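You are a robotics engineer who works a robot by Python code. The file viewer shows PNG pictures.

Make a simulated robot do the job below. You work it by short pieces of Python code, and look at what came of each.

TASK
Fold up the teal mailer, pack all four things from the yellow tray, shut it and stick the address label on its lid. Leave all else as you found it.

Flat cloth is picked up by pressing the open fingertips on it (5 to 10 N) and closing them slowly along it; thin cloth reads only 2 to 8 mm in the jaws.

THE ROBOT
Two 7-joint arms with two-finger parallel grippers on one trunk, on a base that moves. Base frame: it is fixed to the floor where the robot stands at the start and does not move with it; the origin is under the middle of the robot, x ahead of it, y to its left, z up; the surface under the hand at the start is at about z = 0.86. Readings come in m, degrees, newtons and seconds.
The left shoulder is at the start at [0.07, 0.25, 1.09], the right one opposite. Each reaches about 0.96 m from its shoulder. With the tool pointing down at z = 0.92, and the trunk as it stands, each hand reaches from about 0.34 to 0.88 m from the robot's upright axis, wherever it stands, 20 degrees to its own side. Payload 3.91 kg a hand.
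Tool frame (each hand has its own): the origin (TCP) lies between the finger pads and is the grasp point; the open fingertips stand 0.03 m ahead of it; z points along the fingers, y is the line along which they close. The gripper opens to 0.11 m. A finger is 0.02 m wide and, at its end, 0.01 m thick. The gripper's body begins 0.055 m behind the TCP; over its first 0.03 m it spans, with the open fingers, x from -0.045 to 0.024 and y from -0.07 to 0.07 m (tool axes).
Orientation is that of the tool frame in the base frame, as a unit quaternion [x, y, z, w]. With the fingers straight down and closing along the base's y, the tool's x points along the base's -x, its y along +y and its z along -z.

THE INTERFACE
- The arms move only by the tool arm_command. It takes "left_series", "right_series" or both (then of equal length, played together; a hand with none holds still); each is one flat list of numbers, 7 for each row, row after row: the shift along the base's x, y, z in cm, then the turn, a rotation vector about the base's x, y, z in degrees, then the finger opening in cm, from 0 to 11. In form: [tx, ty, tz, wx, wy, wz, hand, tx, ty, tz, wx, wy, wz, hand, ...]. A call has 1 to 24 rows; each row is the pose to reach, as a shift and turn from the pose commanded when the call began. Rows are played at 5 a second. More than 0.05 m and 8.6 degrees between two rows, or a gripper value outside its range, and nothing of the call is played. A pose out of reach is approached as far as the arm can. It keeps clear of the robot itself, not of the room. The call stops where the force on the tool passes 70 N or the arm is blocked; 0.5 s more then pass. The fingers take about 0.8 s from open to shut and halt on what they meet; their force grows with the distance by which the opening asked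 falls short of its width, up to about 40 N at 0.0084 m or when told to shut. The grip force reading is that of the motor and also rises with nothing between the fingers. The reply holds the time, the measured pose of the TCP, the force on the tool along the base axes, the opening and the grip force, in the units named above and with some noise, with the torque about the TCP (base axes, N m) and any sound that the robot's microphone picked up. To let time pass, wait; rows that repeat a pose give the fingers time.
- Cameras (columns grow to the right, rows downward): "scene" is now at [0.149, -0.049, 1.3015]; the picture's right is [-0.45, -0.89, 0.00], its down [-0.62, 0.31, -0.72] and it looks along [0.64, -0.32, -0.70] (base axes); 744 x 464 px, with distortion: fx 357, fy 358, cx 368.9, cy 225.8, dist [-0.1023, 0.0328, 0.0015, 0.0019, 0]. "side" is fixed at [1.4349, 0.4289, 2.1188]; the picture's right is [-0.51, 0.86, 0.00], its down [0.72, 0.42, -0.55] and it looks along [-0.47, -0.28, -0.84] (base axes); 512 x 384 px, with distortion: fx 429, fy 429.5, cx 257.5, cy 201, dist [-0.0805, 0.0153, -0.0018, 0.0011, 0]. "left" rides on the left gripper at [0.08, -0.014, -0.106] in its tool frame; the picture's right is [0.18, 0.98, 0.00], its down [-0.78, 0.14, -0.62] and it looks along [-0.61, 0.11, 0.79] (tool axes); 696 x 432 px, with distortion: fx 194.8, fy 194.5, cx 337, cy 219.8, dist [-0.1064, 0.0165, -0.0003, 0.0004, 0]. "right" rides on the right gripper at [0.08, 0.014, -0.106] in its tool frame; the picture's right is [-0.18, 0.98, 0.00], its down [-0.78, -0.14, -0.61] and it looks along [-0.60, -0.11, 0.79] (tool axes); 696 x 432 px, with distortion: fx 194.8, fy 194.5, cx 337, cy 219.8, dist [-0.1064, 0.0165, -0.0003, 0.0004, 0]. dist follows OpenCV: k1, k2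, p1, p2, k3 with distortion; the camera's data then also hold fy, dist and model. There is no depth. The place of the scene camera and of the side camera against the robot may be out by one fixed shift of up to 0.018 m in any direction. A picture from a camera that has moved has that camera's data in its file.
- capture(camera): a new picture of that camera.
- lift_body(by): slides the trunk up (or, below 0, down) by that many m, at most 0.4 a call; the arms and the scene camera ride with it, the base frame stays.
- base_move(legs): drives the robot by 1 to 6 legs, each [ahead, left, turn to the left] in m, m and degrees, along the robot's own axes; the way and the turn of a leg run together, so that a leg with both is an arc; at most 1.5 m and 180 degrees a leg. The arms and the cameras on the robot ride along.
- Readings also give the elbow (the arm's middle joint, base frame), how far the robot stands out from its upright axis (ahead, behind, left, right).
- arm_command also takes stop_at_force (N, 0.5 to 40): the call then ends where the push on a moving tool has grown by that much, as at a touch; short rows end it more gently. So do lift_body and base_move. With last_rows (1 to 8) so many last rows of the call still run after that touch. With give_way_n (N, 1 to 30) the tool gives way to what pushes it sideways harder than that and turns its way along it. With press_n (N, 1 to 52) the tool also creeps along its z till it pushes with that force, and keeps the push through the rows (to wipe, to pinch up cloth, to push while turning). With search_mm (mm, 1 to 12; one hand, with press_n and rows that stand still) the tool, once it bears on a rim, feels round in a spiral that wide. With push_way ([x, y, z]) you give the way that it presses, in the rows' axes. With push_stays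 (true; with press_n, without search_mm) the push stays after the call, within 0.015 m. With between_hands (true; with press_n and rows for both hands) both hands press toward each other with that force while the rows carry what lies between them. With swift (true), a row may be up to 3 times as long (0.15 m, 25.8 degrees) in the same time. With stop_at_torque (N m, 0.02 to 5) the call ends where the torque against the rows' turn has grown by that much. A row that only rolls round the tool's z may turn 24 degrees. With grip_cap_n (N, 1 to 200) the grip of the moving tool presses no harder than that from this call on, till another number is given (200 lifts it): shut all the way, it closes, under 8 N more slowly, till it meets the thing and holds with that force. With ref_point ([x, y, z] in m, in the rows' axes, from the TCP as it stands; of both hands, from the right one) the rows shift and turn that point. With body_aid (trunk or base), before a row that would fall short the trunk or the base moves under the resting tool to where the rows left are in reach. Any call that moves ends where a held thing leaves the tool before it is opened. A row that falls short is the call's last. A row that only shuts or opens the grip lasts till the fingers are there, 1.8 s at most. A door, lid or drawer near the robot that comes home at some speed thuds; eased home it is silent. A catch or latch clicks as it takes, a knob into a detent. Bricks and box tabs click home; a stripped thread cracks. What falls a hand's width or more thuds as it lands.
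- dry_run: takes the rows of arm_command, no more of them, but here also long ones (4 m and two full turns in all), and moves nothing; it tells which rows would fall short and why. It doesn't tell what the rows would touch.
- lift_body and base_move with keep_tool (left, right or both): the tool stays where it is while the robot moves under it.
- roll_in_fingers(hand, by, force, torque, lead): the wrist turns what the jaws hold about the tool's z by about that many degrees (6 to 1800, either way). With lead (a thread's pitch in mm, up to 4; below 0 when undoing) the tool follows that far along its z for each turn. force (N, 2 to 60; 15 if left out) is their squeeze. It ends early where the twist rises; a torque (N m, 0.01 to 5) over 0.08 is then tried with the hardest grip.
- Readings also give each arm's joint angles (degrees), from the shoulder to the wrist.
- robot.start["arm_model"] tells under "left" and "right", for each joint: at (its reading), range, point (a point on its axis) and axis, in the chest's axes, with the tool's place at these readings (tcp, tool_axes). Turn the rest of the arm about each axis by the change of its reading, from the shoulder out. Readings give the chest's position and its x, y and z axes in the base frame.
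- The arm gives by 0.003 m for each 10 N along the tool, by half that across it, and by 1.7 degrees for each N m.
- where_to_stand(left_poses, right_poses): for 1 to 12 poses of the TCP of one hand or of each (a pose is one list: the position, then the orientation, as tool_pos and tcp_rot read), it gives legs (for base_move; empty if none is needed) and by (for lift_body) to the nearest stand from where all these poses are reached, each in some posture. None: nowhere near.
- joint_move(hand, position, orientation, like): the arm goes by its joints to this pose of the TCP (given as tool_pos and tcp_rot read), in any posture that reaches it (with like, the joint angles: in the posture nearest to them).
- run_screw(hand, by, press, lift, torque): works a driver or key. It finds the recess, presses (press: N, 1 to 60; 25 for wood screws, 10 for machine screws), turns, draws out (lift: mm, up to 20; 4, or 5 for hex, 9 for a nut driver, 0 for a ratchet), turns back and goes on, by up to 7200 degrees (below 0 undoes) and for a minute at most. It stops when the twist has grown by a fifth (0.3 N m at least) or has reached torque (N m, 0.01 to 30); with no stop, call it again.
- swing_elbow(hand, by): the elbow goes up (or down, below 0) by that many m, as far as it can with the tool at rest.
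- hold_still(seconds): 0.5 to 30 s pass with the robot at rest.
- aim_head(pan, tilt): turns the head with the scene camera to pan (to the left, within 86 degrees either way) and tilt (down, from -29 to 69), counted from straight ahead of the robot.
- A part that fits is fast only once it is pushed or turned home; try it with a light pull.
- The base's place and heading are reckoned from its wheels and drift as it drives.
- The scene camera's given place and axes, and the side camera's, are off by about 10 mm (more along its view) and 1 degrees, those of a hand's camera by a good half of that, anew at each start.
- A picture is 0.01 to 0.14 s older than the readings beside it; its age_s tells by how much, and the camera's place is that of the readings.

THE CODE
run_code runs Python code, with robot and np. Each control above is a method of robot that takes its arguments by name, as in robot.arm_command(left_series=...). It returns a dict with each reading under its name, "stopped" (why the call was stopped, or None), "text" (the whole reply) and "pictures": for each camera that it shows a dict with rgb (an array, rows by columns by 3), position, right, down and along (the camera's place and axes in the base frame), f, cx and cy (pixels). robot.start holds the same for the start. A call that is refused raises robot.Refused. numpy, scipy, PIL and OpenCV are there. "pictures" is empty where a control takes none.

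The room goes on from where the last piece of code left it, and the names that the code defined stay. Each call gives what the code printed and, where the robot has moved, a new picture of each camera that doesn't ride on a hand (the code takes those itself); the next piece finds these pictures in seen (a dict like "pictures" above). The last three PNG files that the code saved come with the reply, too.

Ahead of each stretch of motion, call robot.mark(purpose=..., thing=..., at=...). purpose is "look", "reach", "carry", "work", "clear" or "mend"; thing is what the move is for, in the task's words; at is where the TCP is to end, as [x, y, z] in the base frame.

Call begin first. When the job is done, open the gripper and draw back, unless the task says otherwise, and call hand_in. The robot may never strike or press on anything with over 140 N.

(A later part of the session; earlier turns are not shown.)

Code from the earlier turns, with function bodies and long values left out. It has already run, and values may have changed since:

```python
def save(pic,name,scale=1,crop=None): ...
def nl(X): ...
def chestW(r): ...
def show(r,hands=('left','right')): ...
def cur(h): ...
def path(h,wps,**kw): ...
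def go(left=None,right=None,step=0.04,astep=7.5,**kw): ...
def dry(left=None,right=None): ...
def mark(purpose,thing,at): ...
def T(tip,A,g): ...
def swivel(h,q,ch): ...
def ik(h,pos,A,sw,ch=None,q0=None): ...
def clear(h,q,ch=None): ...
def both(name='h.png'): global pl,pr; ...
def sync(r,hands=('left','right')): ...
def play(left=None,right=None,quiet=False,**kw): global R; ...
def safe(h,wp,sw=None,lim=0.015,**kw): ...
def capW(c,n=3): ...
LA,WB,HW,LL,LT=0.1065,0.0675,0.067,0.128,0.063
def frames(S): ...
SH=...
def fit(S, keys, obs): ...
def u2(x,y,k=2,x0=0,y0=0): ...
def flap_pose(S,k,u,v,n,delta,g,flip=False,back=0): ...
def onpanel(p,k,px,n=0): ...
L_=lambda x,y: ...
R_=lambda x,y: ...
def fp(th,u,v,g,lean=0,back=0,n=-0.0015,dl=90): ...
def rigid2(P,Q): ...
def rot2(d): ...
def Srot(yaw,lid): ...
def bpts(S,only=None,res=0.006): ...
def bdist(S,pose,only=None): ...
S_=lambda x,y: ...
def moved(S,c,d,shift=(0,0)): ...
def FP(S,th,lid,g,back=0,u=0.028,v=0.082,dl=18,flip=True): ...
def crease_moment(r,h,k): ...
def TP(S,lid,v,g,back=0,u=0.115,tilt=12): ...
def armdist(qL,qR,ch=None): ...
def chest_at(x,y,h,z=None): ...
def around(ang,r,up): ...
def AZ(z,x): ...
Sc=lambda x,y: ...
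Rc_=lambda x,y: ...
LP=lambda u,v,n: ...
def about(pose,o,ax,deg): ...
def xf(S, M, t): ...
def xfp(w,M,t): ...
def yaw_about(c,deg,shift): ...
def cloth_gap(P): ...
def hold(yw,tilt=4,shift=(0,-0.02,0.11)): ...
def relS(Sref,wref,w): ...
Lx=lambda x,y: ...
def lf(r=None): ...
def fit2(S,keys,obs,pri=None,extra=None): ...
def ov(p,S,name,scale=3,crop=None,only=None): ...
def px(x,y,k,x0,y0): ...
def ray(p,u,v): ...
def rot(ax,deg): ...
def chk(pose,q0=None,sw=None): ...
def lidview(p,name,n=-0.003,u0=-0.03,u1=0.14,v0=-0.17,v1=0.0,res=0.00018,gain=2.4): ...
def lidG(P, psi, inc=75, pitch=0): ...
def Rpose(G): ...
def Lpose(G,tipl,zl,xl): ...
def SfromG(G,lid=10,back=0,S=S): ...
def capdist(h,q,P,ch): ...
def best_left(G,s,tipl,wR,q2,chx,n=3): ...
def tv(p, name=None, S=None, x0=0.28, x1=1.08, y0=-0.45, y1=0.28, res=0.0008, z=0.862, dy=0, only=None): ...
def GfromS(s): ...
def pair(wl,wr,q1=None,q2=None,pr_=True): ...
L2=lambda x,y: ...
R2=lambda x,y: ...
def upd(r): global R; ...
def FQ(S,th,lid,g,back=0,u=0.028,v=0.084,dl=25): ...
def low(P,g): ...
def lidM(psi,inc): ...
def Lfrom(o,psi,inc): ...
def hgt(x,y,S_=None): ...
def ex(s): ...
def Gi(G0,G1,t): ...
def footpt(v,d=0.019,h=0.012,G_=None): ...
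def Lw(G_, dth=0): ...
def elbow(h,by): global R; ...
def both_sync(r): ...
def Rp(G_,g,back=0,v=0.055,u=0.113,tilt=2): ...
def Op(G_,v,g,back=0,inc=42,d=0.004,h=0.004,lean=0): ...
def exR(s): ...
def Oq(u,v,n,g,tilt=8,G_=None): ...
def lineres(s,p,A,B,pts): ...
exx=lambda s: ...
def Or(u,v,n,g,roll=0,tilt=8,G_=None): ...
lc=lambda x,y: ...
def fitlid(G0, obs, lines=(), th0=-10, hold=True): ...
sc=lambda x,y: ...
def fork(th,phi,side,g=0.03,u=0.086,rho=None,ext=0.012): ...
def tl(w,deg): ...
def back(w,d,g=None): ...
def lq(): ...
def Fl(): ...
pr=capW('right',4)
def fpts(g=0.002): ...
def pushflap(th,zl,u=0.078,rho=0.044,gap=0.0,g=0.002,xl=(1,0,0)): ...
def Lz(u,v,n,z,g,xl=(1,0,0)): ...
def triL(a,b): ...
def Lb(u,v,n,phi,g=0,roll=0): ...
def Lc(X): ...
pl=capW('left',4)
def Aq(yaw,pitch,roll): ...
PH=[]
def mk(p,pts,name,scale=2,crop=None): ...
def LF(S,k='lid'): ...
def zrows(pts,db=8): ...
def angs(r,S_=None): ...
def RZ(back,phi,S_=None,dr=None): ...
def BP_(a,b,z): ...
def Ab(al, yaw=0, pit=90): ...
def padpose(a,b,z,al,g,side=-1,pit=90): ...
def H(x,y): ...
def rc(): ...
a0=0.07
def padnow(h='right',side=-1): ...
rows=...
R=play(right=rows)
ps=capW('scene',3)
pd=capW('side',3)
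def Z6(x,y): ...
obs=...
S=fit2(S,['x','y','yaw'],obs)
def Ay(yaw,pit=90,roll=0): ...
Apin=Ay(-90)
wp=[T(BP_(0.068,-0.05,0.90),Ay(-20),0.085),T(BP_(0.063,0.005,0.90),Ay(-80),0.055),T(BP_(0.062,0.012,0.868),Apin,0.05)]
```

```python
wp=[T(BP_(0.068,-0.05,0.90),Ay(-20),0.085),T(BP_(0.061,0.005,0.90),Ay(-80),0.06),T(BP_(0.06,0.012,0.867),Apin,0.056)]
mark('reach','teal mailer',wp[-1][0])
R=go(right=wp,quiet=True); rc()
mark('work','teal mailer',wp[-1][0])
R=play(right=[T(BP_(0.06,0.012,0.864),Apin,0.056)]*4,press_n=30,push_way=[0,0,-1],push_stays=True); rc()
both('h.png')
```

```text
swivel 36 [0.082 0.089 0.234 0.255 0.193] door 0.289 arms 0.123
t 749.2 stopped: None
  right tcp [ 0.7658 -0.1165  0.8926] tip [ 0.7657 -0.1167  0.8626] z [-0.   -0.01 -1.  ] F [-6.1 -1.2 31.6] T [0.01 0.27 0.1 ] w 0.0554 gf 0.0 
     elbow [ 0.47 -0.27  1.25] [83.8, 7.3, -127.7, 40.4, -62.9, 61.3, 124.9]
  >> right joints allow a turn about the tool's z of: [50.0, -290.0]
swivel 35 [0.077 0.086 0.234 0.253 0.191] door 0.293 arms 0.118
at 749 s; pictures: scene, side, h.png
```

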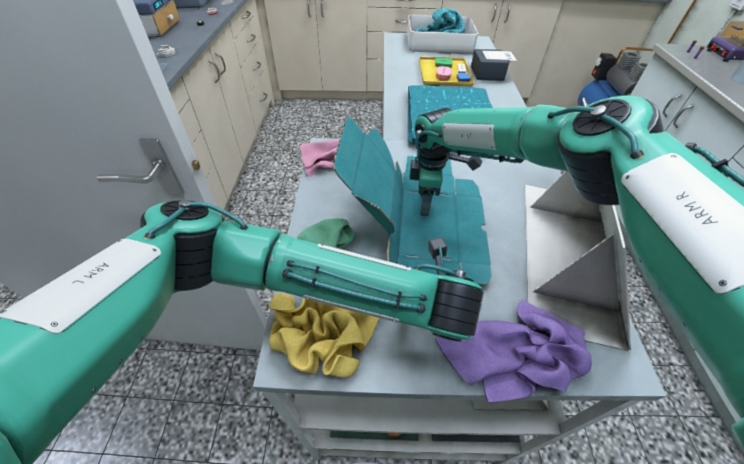

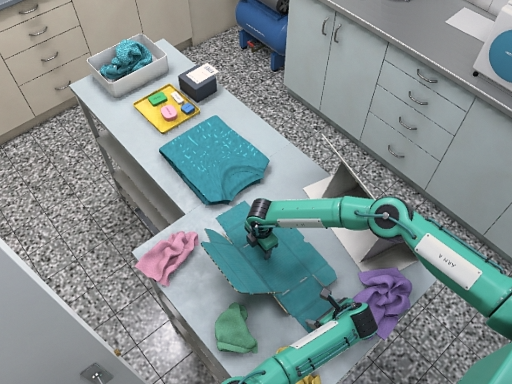

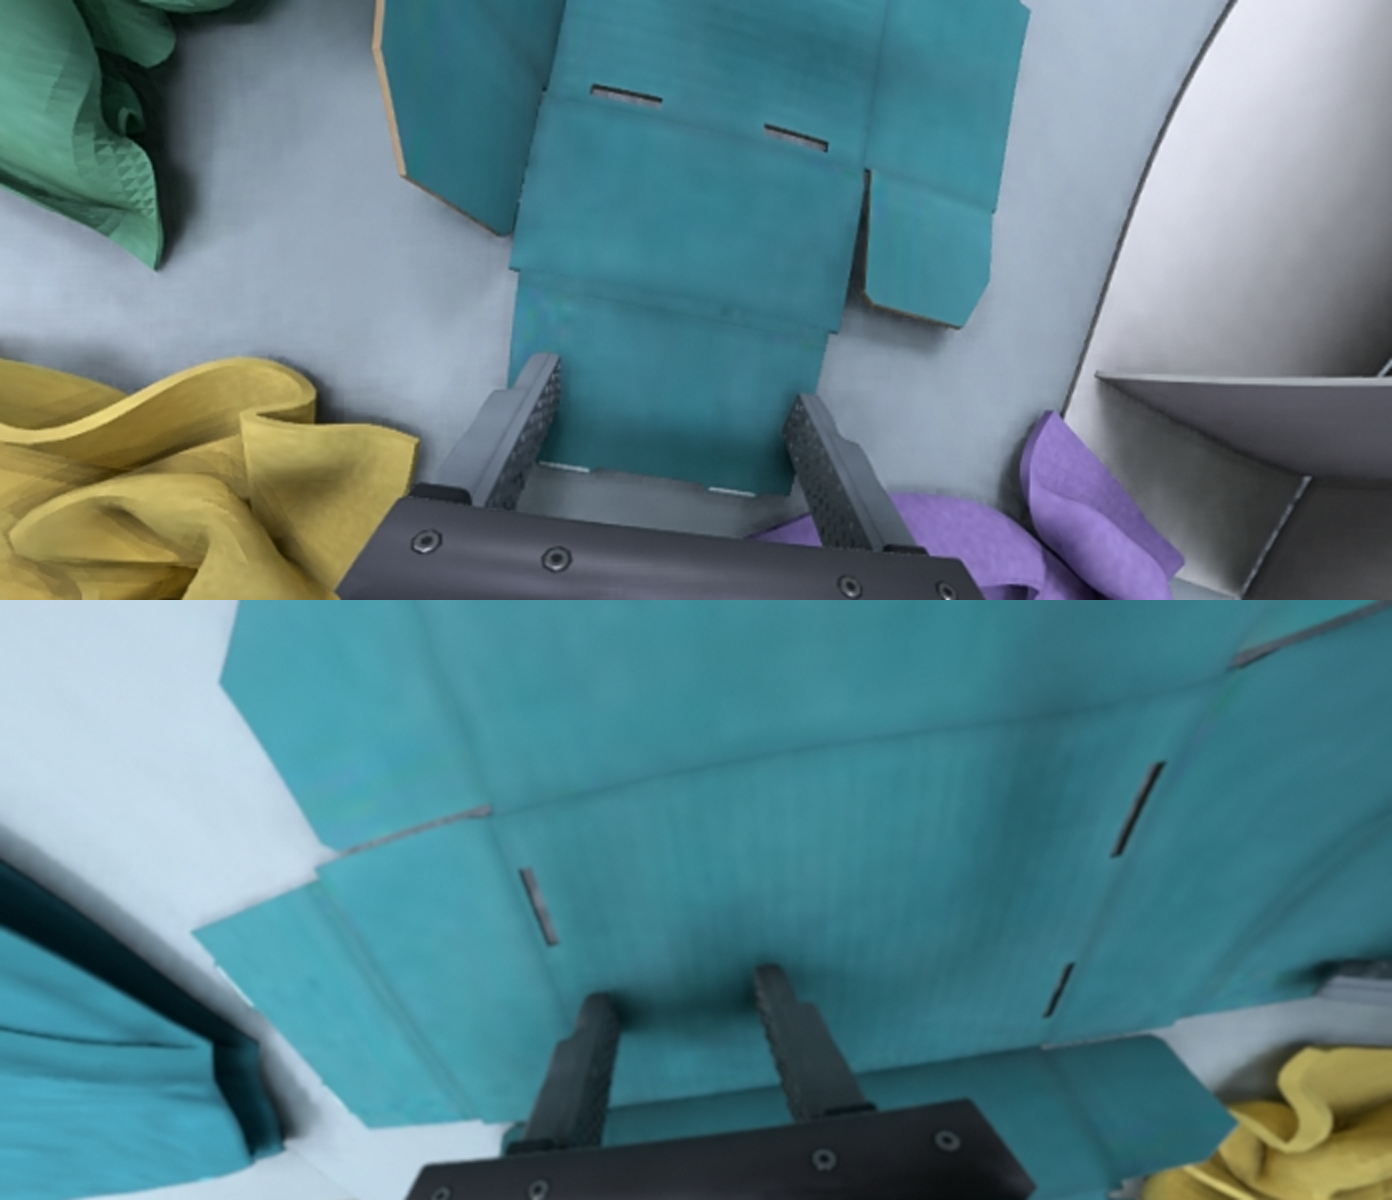

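```python
print(SH)
obs=[(pr,'base',(LA,-WB,0.0015),H(492,812),1),(pr,'base',(-LA,-WB,0.0015),H(1233,668),1),(pr,'sideF',(0.069,-WB,0.0015),H(315,868),1),(pr,'base',(-LA,WB,0.0015),H(1044,1047),1),
 (pl,'base',(-LA,WB,0.0015),H(543,90),1),(pl,'base',(-LA,-WB,0.0015),H(866,169),1),(pl,'front',(0.067,-0.1045,0.0015),H(996,212),1),(pl,'sideN',(0.069,WB,0.0015),H(510,268),1),(pl,'sideN',(0.069,-WB,0.0015),H(838,333),1)]
S=fit2(S,['x','y','yaw','z'],obs)
Bo,Ba,Bb,Bn=frames(S)['base']
ov(pl,S,'a.png',5,(380,0,560,200)); ov(pr,S,'b.png',2)
```

```text
{'base': [(-0.1065, -0.0675), (0.1065, -0.0675), (0.1065, 0.0675), (-0.1065, 0.0675)], 'front': [(0, -0.1045), (0.067, -0.1045), (0.067, 0.1045), (0, 0.1045)], 'back': [(0, -0.1045), (0.067, -0.1045), (0.067, 0.1045), (0, 0.1045)], 'lid': [(0, -0.1), (0.128, -0.1), (0.128, 0.1), (0, 0.1)], 'tuck': [(0, -0.0915), (0.048, -0.0915), (0.059, -0.087), (0.063, -0.077), (0.063, 0.077), (0.059, 0.087), (0.048, 0.0915), (0, 0.0915)], 'dus': [(0, 0.002), (0.02, 0.01), (0.04, 0.03), (0.052, 0.055), (0.057, 0.07), (0.057, 0.103), (0, 0.12)], 'eF': [(0, 0.003), (0.063, 0.003), (0.063, 0.047), (0.04, 0.06), (0, 0.064)], 'eB': [(0, 0.003), (0.063, 0.003), (0.063, 0.047), (0.04, 0.06), (0, 0.064)], 'sid': [(0, -0.067), (0.069, -0.067), (0.069, 0.067), (0, 0.067)], 'top': [(0, -0.063), (0.006, -0.063), (0.006, 0.063), (0, 0.063)], 'inn': [(0, -0.063), (0.066, -0.06), (0.066, 0.06), (0, 0.063)]}
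{'x': 0.7076, 'y': -0.122, 'yaw': -4.1953, 'z': 0.8584}
res [-1.6  0.4  1.  -2.5  0.8 -0.  -1.5 -0.5 -1.7  2.2 -2.3  0.3 -2.9 -1.8
 -0.4 -1.4 -1.5 -2.6]
at 749 s; pictures: a.png, b.png
```

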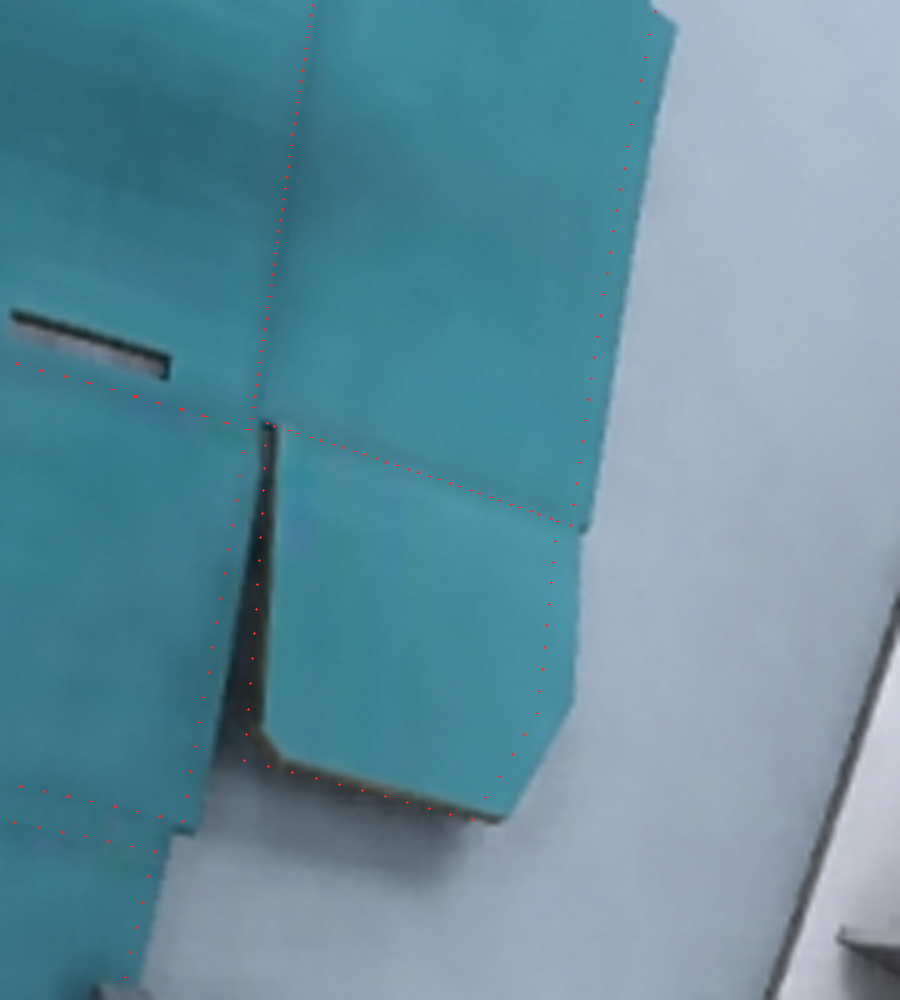

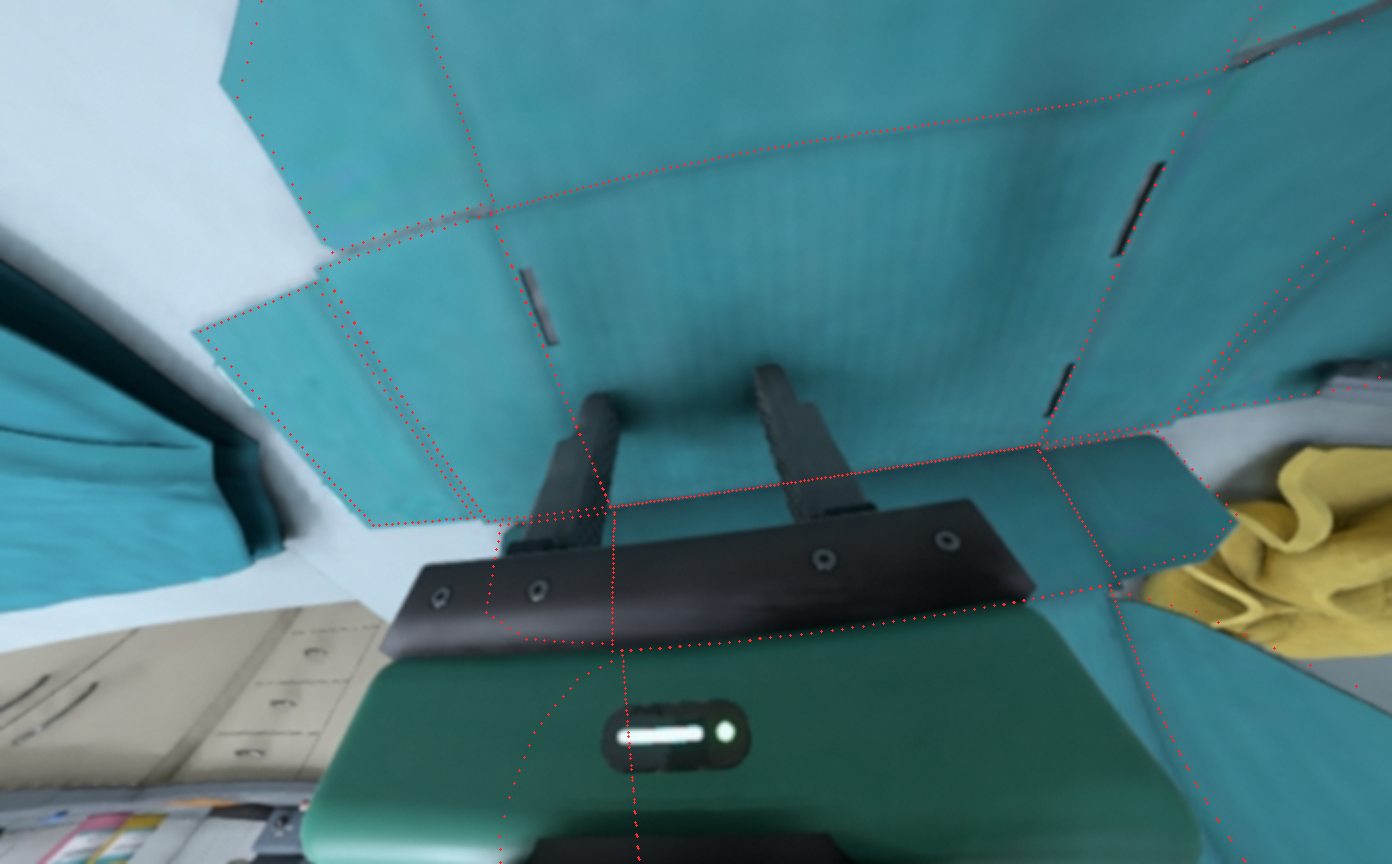

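```python
S['z']=0.8612
hd=np.array([0.875,-0.485]); nr=np.array([0.485,0.875]); mid=np.array([-0.155,-0.124])
Ae=Ay(-29,55)
def eP(s,h,f=0.005,A_=None): 
    q=mid+f*hd+(s-0.010)*nr; return T(BP_(q[0],q[1],0.8677+h),Ae if A_ is None else A_,0.0)
p,A_,g=cur('left')
wp=[(p+np.array([-0.003,0,0.035]),A_,0.085),T(BP_(-0.195,-0.06,0.925),Ay(-15,57),0.03),eP(-0.014,0.04),eP(-0.012,0.0)]
dry(left=path('left',wp+[eP(0.016,0.033)]))
wr=cur('right'); ch=chestW(R); qL=np.array(R['left_joint angles']); qR=np.array(R['right_joint angles']); swL=swivel('left',qL,ch); swR=swivel('right',qR,ch)
pair(wp[-1],wr); q1,_=ik('left',wp[-1][0],wp[-1][1],swL,ch,qL); print(clear('left',q1))
for w in [T(BP_(-0.085,-0.125,0.89),Ay(-20,55),0),T(BP_(-0.085,-0.08,0.915),Ay(-10,55),0),T(BP_(-0.085,-0.04,0.90),Ay(-5,55),0)]: pair(w,wr)
```

```text
every row is in reach
[  64.  -11. -102.   75.   34.  -61. -112.] 0.0 [  81.    5. -128.   35.  -62.   62.  122.] 0.0 arm 0.068 g 0.15 door 0.344 board 0.07
(array([0.438, 0.108, 0.117, 0.087, 0.104]), np.float64(0.344))
[  66.  -12.  -98.   65.   37.  -61. -114.] 0.0 [  81.    5. -128.   35.  -62.   62.  122.] 0.0 arm 0.012 g 0.082 door 0.347 board 0.07
[  68.   -8.  -96.   73.   36.  -70. -104.] 0.0 [  81.    5. -128.   35.  -62.   62.  122.] 0.0 arm -0.011 g 0.084 door 0.32 board 0.07
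[ 67.  -4. -96.  76.  33. -72. -99.] 0.0 [  81.    5. -128.   35.  -62.   62.  122.] 0.0 arm -0.001 g 0.072 door 0.304 board 0.07
at 749 s; pictures: scene, side
```

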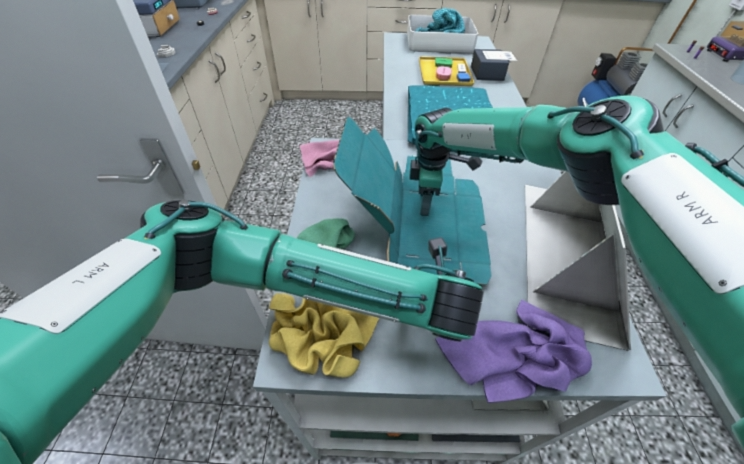

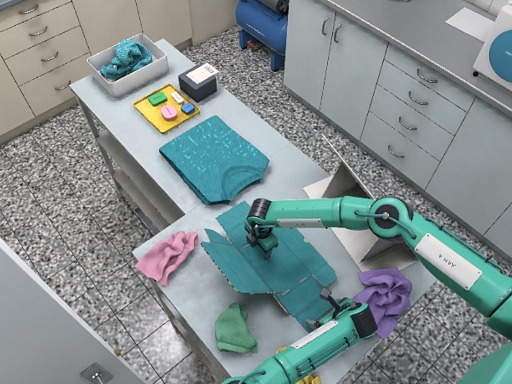

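```python
for pit,yw in ((40,-10),(35,-15),(42,-25)):
  for th in (20,55,90,115,133):
    t=np.radians(th); r_=0.067 if th<80 else 0.056
    b=-WB-r_*np.cos(t)-0.012; z=0.8612+r_*np.sin(t)-0.004
    w=T(BP_(-0.088,b,z),Ay(yw,pit),0); s=dict(S); s['front']=th
    print(pit,th,bdist(s,w,only=['eBN','dustN','lid','sideN','innN'])[0],end=' '); pair(w,wr)
```

```text
40 20 0.039 [  62.  -17. -103.   63.   15.  -65.  -91.] 0.0 [  81.    5. -128.   35.  -62.   62.  122.] 0.0 arm 0.06 g 0.122 door 0.38 board 0.07
40 55 0.056 [  64.  -12. -101.   72.   16.  -69.  -92.] 0.0 [  81.    5. -128.   35.  -62.   62.  122.] 0.0 arm 0.023 g 0.114 door 0.348 board 0.07
40 90 0.046 [  64.   -6. -100.   78.   15.  -70.  -92.] 0.0 [  81.    5. -128.   35.  -62.   62.  122.] 0.0 arm 0.017 g 0.087 door 0.319 board 0.07
40 115 0.039 [  64.   -3. -100.   81.   14.  -69.  -92.] 0.0 [  81.    5. -128.   35.  -62.   62.  122.] 0.0 arm 0.023 g 0.076 door 0.306 board 0.07
40 133 0.03 [  63.   -1. -100.   82.   13.  -69.  -92.] 0.0 [  81.    5. -128.   35.  -62.   62.  122.] 0.0 arm 0.034 g 0.075 door 0.301 board 0.07
35 20 0.031 [  61.  -14. -104.   66.    7.  -61.  -90.] 0.0 [  81.    5. -128.   35.  -62.   62.  122.] 0.0 arm 0.066 g 0.12 door 0.369 board 0.07
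35 55 0.056 [  63.   -9. -102.   75.    9.  -65.  -92.] 0.0 [  81.    5. -128.   35.  -62.   62.  122.] 0.0 arm 0.031 g 0.113 door 0.338 board 0.07
35 90 0.046 [  63.   -4. -101.   81.    8.  -65.  -92.] 0.0 [  81.    5. -128.   35.  -62.   62.  122.] 0.0 arm 0.027 g 0.087 door 0.312 board 0.07
35 115 0.039 [  63.   -0. -101.   83.    7.  -65.  -92.] 0.0 [  81.    5. -128.   35.  -62.   62.  122.] 0.0 arm 0.035 g 0.076 door 0.301 board 0.07
35 133 0.029 [  62.    2. -101.   84.    6.  -64.  -92.] 0.0 [  81.    5. -128.   35.  -62.   62.  122.] 0.0 arm 0.047 g 0.075 door 0.297 board 0.07
42 20 0.042 [  63.  -11. -101.   68.   19.  -54. -105.] 0.0 [  81.    5. -128.   35.  -62.   62.  122.] 0.0 arm 0.052 g 0.098 door 0.347 board 0.07
42 55 0.057 [  65.   -6.  -99.   76.   20.  -57. -106.] 0.0 [  81.    5. -128.   35.  -62.   62.  122.] 0.0 arm 0.016 g 0.09 door 0.319 board 0.07
42 90 0.046 [  65.   -1.  -98.   82.   20.  -57. -107.] 0.0 [  81.    5. -128.   35.  -62.   62.  122.] 0.0 arm 0.011 g 0.086 door 0.296 board 0.07
42 115 0.036 [  64.    3.  -98.   84.   19.  -57. -107.] 0.0 [  81.    5. -128.   35.  -62.   62.  122.] 0.0 arm 0.019 g 0.074 door 0.287 board 0.07
42 133 0.023 [  63.    4.  -98.   85.   18.  -56. -107.] 0.0 [  81.    5. -128.   35.  -62.   62.  122.] 0.0 arm 0.03 g 0.073 door 0.284 board 0.07
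at 749 s; pictures: none, as the robot has not moved
```

```python
mark('reach','teal mailer',wp[-1][0])
R=go(left=wp); rc(); show(R,['right'])
both('h.png')
```

```text
t 751.8 stopped: None
  left tcp [ 0.5231 -0.244   0.8918] tip [ 0.5374 -0.2531  0.8671] z [ 0.48 -0.3  -0.82] F [-0.5 -0.2 -0.1] T [-0.03  0.   -0.03] w 0.0 gf 31.1 
     elbow [0.42 0.17 1.15] [66.4, -11.1, -104.8, 76.2, 35.6, -60.4, -109.0]
  >> left joints allow a turn about the tool's z of: [80.0, -130.0]
swivel 35 [0.077 0.085 0.234 0.253 0.19 ] door 0.338 arms 0.086
t 751.8 stopped: None
  right tcp [ 0.766  -0.1165  0.8926] tip [ 0.7659 -0.1166  0.8626] z [-0. -0. -1.] F [-9.1 -1.1 28.8] T [-0.03  0.17 -0.01] w 0.0554 gf 0.2 
     elbow [ 0.48 -0.27  1.25] [84.2, 7.6, -127.8, 41.3, -63.0, 61.1, 125.4]
  >> left joints allow a turn about the tool's z of: [80.0, -130.0]
at 752 s; pictures: scene, side, h.png
```

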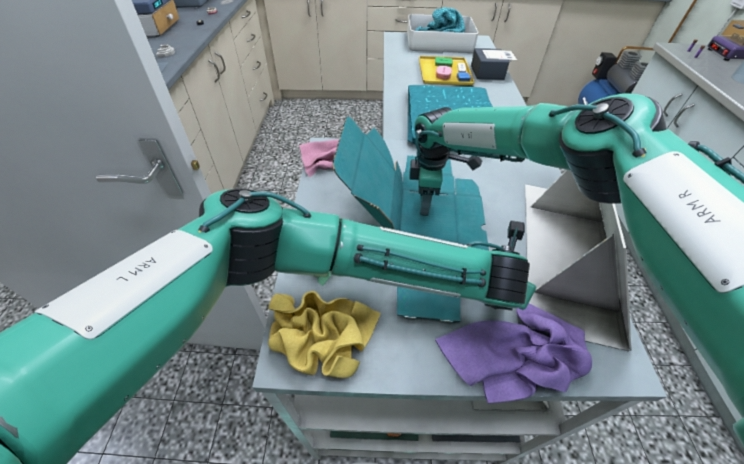

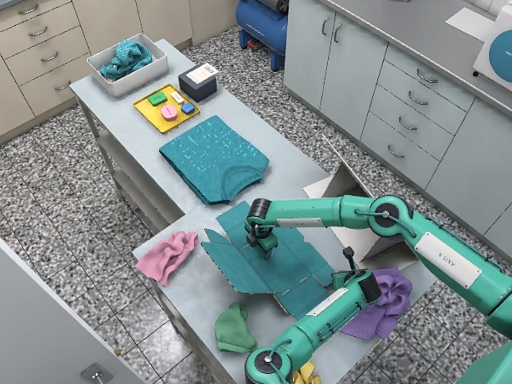

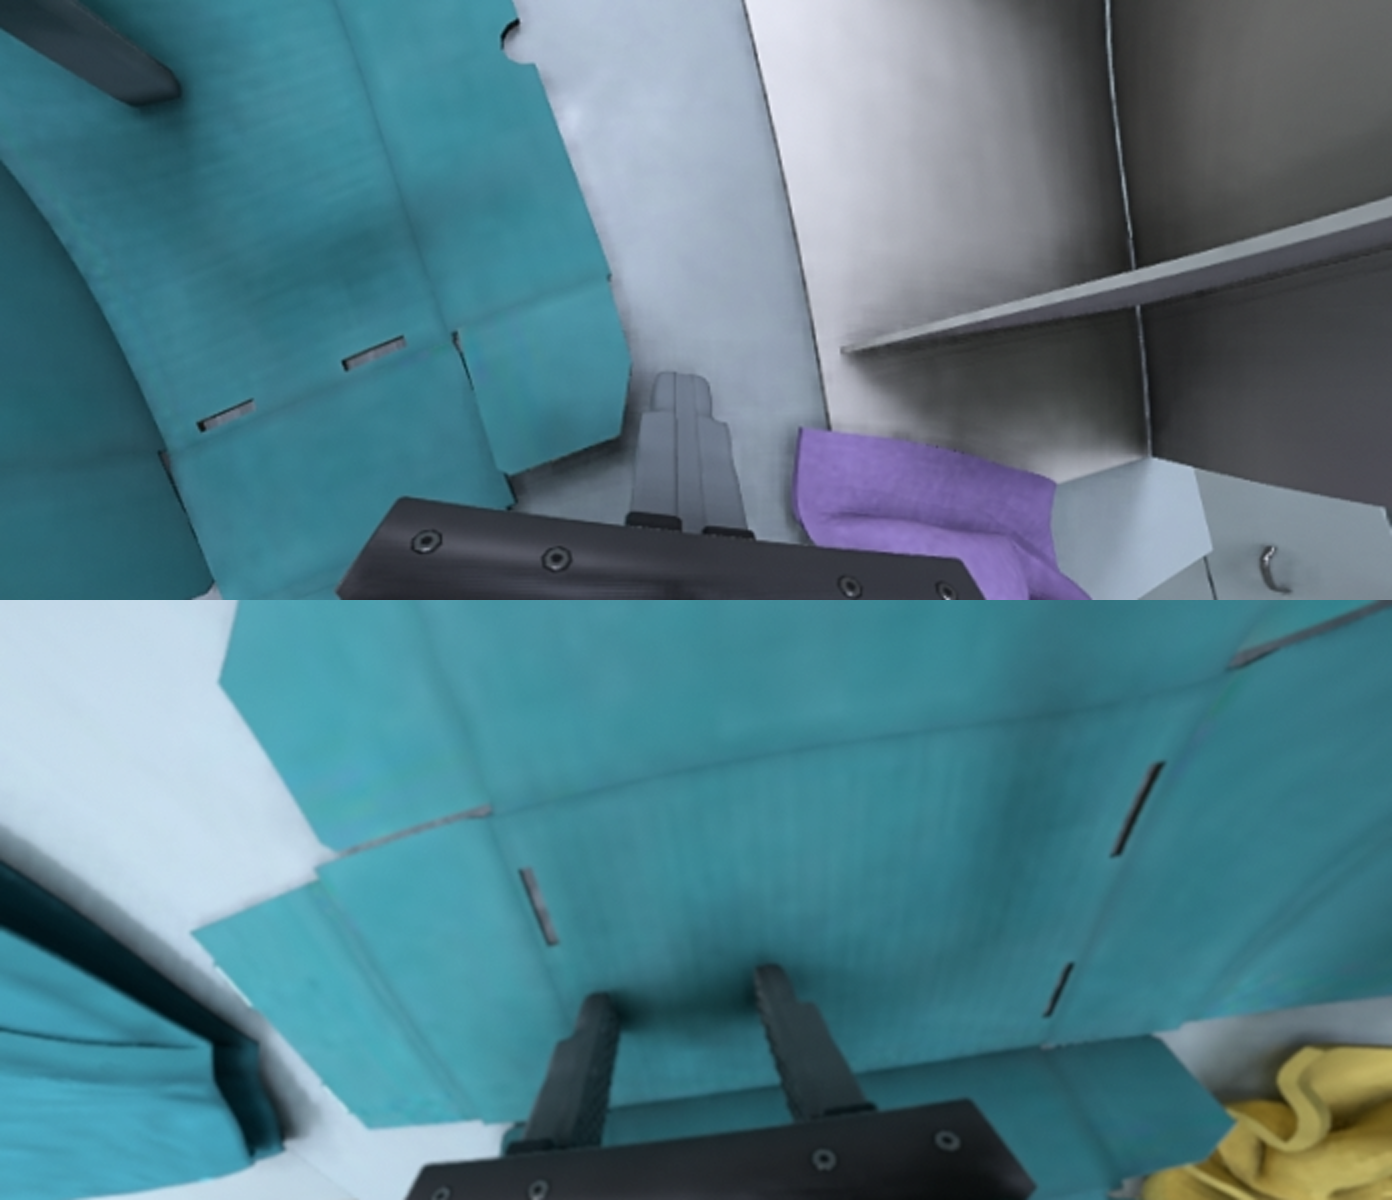

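```python
mark('work','teal mailer',eP(0.016,0.033)[0])
rows=[eP(-0.005,0),eP(0.001,0),eP(0.003,0.002),eP(0.004,0.007),eP(0.006,0.013),eP(0.009,0.019),eP(0.013,0.025),eP(0.018,0.03)]
R=play(left=rows); show(R,['right'])
both('h.png')
```

```text
t 754.0 stopped: None
  left tcp [ 0.5372 -0.2247  0.9225] tip [ 0.5513 -0.2345  0.8979] z [ 0.47 -0.33 -0.82] F [-2.4 -5.7  0.2] T [-0.15  0.06 -0.11] w 0.0 gf 31.1 
     elbow [0.43 0.2  1.16] [69.5, -7.1, -102.9, 81.2, 37.9, -60.6, -110.7]
  >> left joints allow a turn about the tool's z of: [90.0, -150.0]
t 754.0 stopped: None
  right tcp [ 0.768  -0.117   0.8918] tip [ 0.768  -0.117   0.8618] z [ 0.  0. -1.] F [-3.4  2.5 28.7] T [ 0.06  0.21 -0.36] w 0.0553 gf 0.0 
     elbow [ 0.47 -0.27  1.25] [84.0, 7.4, -127.7, 40.8, -62.8, 61.1, 125.7]
  >> left joints allow a turn about the tool's z of: [90.0, -150.0]
at 754 s; pictures: scene, side, h.png
```

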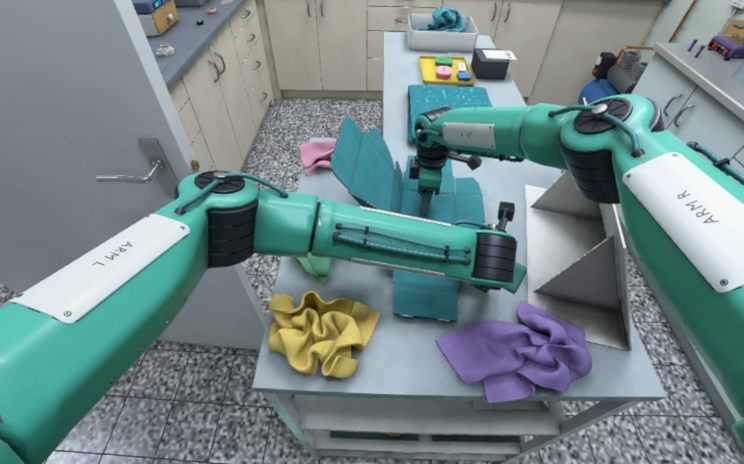

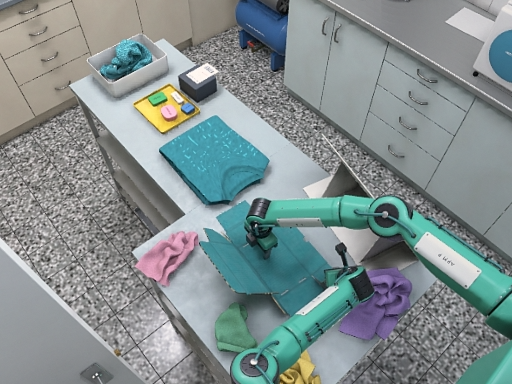

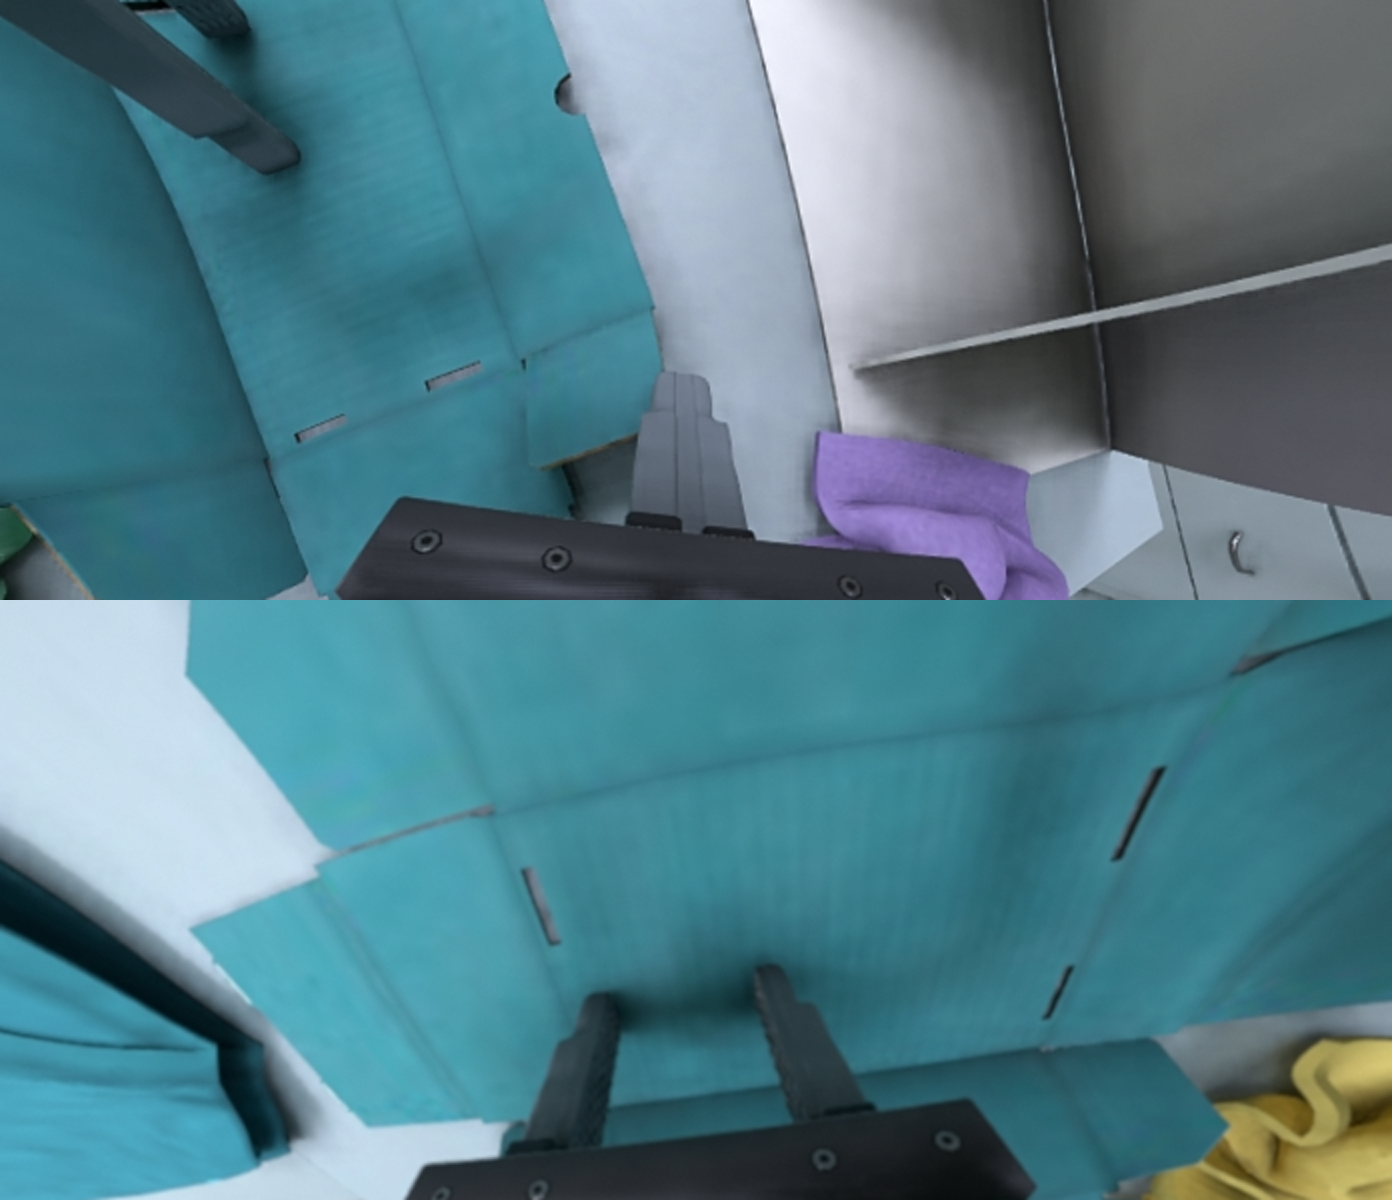

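```python
obs=[(pr,'base',(LA,-WB,0.0),H(492,812),1),(pr,'base',(-LA,-WB,0.0),H(1233,672),1),(pr,'base',(-LA,WB,0.0),H(1044,1049),1),
 (pl,'base',(-LA,WB,0.0),H(268,461),1),(pl,'base',(-LA,-WB,0.0),H(523,361),1),(pl,'front',(0.068,-0.1045,0.0),H(654,306),2),(pl,'front',(0.068,-0.011,0.0),H(585,113),1),
 (pl,'eFN',(0.063,0.005,0.0),H(540,466),1),(pr,'eFF',(0.063,0.049,0.0),H(185,675),1)]
S.update(front=12,eFN=25)
S=fit2(S,['x','y','yaw','front','eFN'],obs,pri={'x':0.002,'y':0.003})
ov(pl,S,'a.png',4,(180,20,400,280))
```

```text
{'x': 0.7096, 'y': -0.1203, 'yaw': -5.6095, 'front': 9.2891, 'eFN': 34.7378}
res [ 0.1 -0.5  3.2  1.  -2.2  0.8 -1.7 -1.3 -2.  -0.8  0.4 -4.4  0.3 -0.5
 -1.6  2.2  2.9 -1.5  1.   0.6]
at 754 s; pictures: a.png
```

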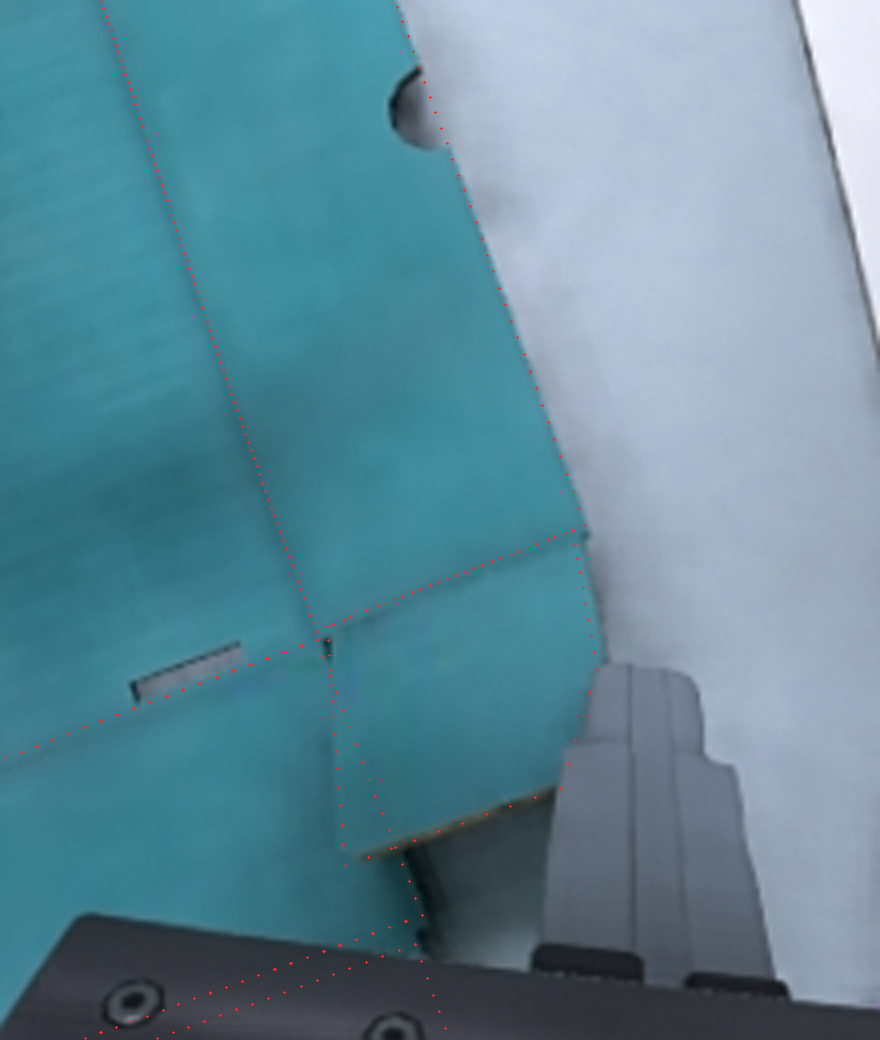

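```python
Bo,Ba,Bb,Bn=frames(S)['base']
p,A_,g=cur('left'); rr=0.0608
rows=[]
for an in (45,50,56,62,68,74):
    t=np.radians(an); t0=np.radians(40)
    rows.append((p+Bb*rr*(np.cos(t0)-np.cos(t))+np.array([0,0,rr*(np.sin(t)-np.sin(t0))+0.001])+Ba*0.002*(an-40)/34,A_,0.0))
R=play(left=rows); show(R,['right']); rc()
both('h.png')
```

```text
t 755.5 stopped: None
  left tcp [ 0.5418 -0.1938  0.9442] tip [ 0.556  -0.2036  0.9197] z [ 0.47 -0.33 -0.82] F [-2.2 -7.5  6. ] T [-0.18 -0.07 -0.14] w 0.0 gf 30.9 
     elbow [0.44 0.23 1.18] [71.9, -2.7, -101.9, 87.0, 38.9, -61.7, -110.8]
  >> left joints allow a turn about the tool's z of: [100.0, -170.0]
t 755.5 stopped: None
  right tcp [ 0.7689 -0.1163  0.8927] tip [ 0.7689 -0.1163  0.8627] z [ 0.  0. -1.] F [-0.4  2.7 29.3] T [ 0.06  0.19 -0.53] w 0.0553 gf 0.1 
     elbow [ 0.47 -0.27  1.25] [84.0, 7.4, -127.7, 40.6, -62.7, 61.1, 126.0]
  >> left joints allow a turn about the tool's z of: [100.0, -170.0]
swivel 35 [0.077 0.085 0.234 0.253 0.19 ] door 0.286 arms 0.026
at 755 s; pictures: scene, side, h.png
```

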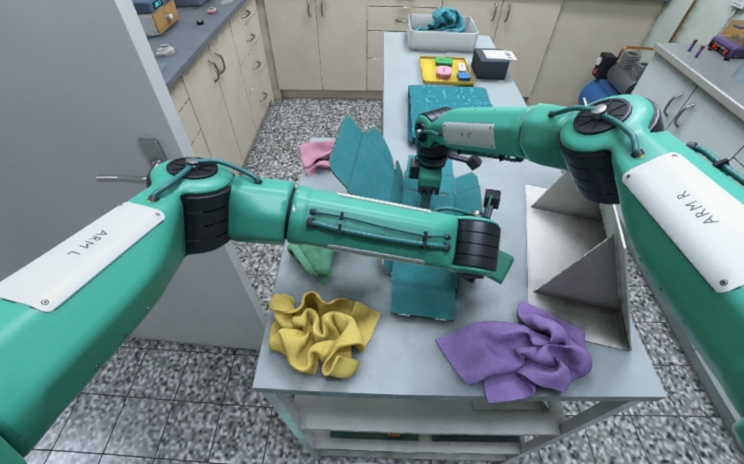

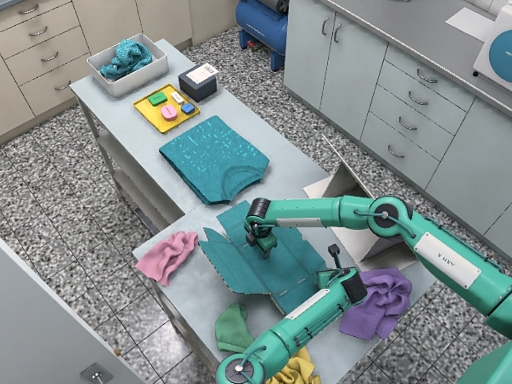

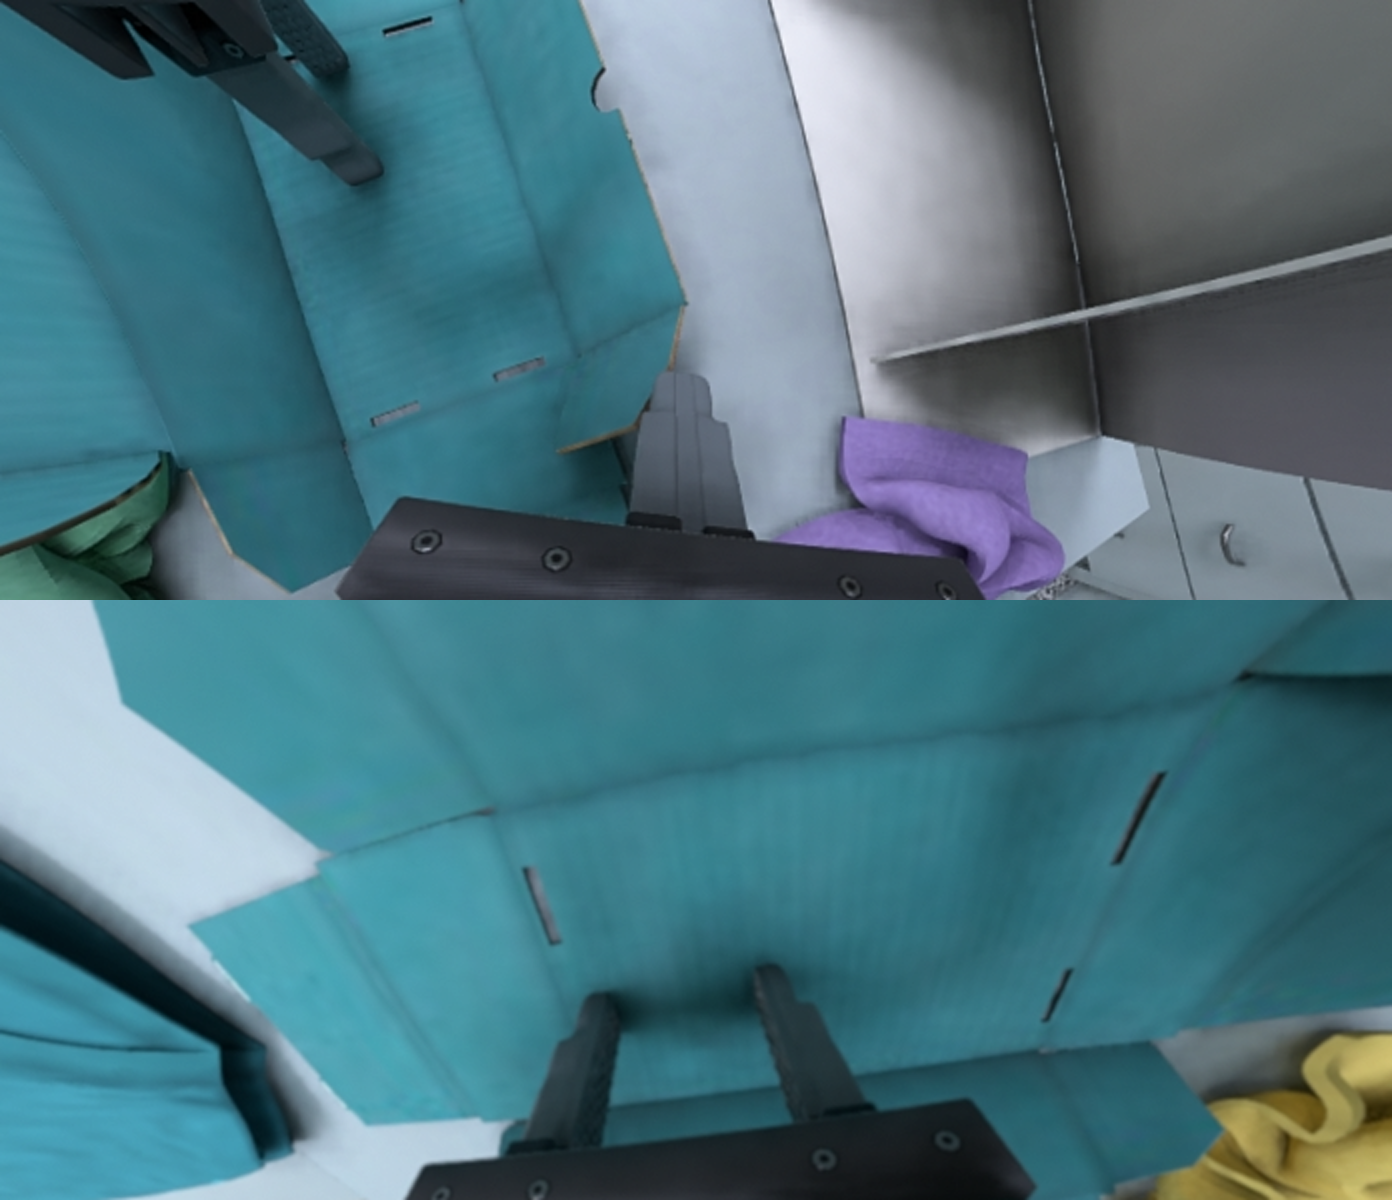

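```python
sync(R,('left',))
p,A_,g=cur('left')
rows=[(p+Bb*db+np.array([0,0,dz]),A_,0.0) for db,dz in ((-0.008,0.002),(-0.016,0.002),(-0.028,0.0),(-0.04,-0.004))]
R=play(left=rows); show(R,['right']); rc()
both('h.png')
```

```text
t 756.6 stopped: None
  left tcp [ 0.5384 -0.2312  0.9382] tip [ 0.5527 -0.2407  0.9136] z [ 0.48 -0.32 -0.82] F [ 0.   0.2 -0.3] T [-0.02 -0.02  0.01] w 0.0 gf 31.3 
     elbow [0.43 0.19 1.18] [70.8, -8.4, -101.9, 80.7, 39.5, -62.2, -111.2]
  >> left joints allow a turn about the tool's z of: [90.0, -150.0]
t 756.6 stopped: None
  right tcp [ 0.769  -0.1163  0.8927] tip [ 0.769  -0.1163  0.8627] z [ 0.  0. -1.] F [-1.8  1.3 29.5] T [ 0.06  0.22 -0.51] w 0.0553 gf 0.1 
     elbow [ 0.48 -0.27  1.25] [84.1, 7.4, -127.7, 40.9, -62.8, 61.1, 126.1]
  >> left joints allow a turn about the tool's z of: [90.0, -150.0]
swivel 35 [0.078 0.086 0.236 0.254 0.192] door 0.314 arms 0.037
at 757 s; pictures: scene, side, h.png
```

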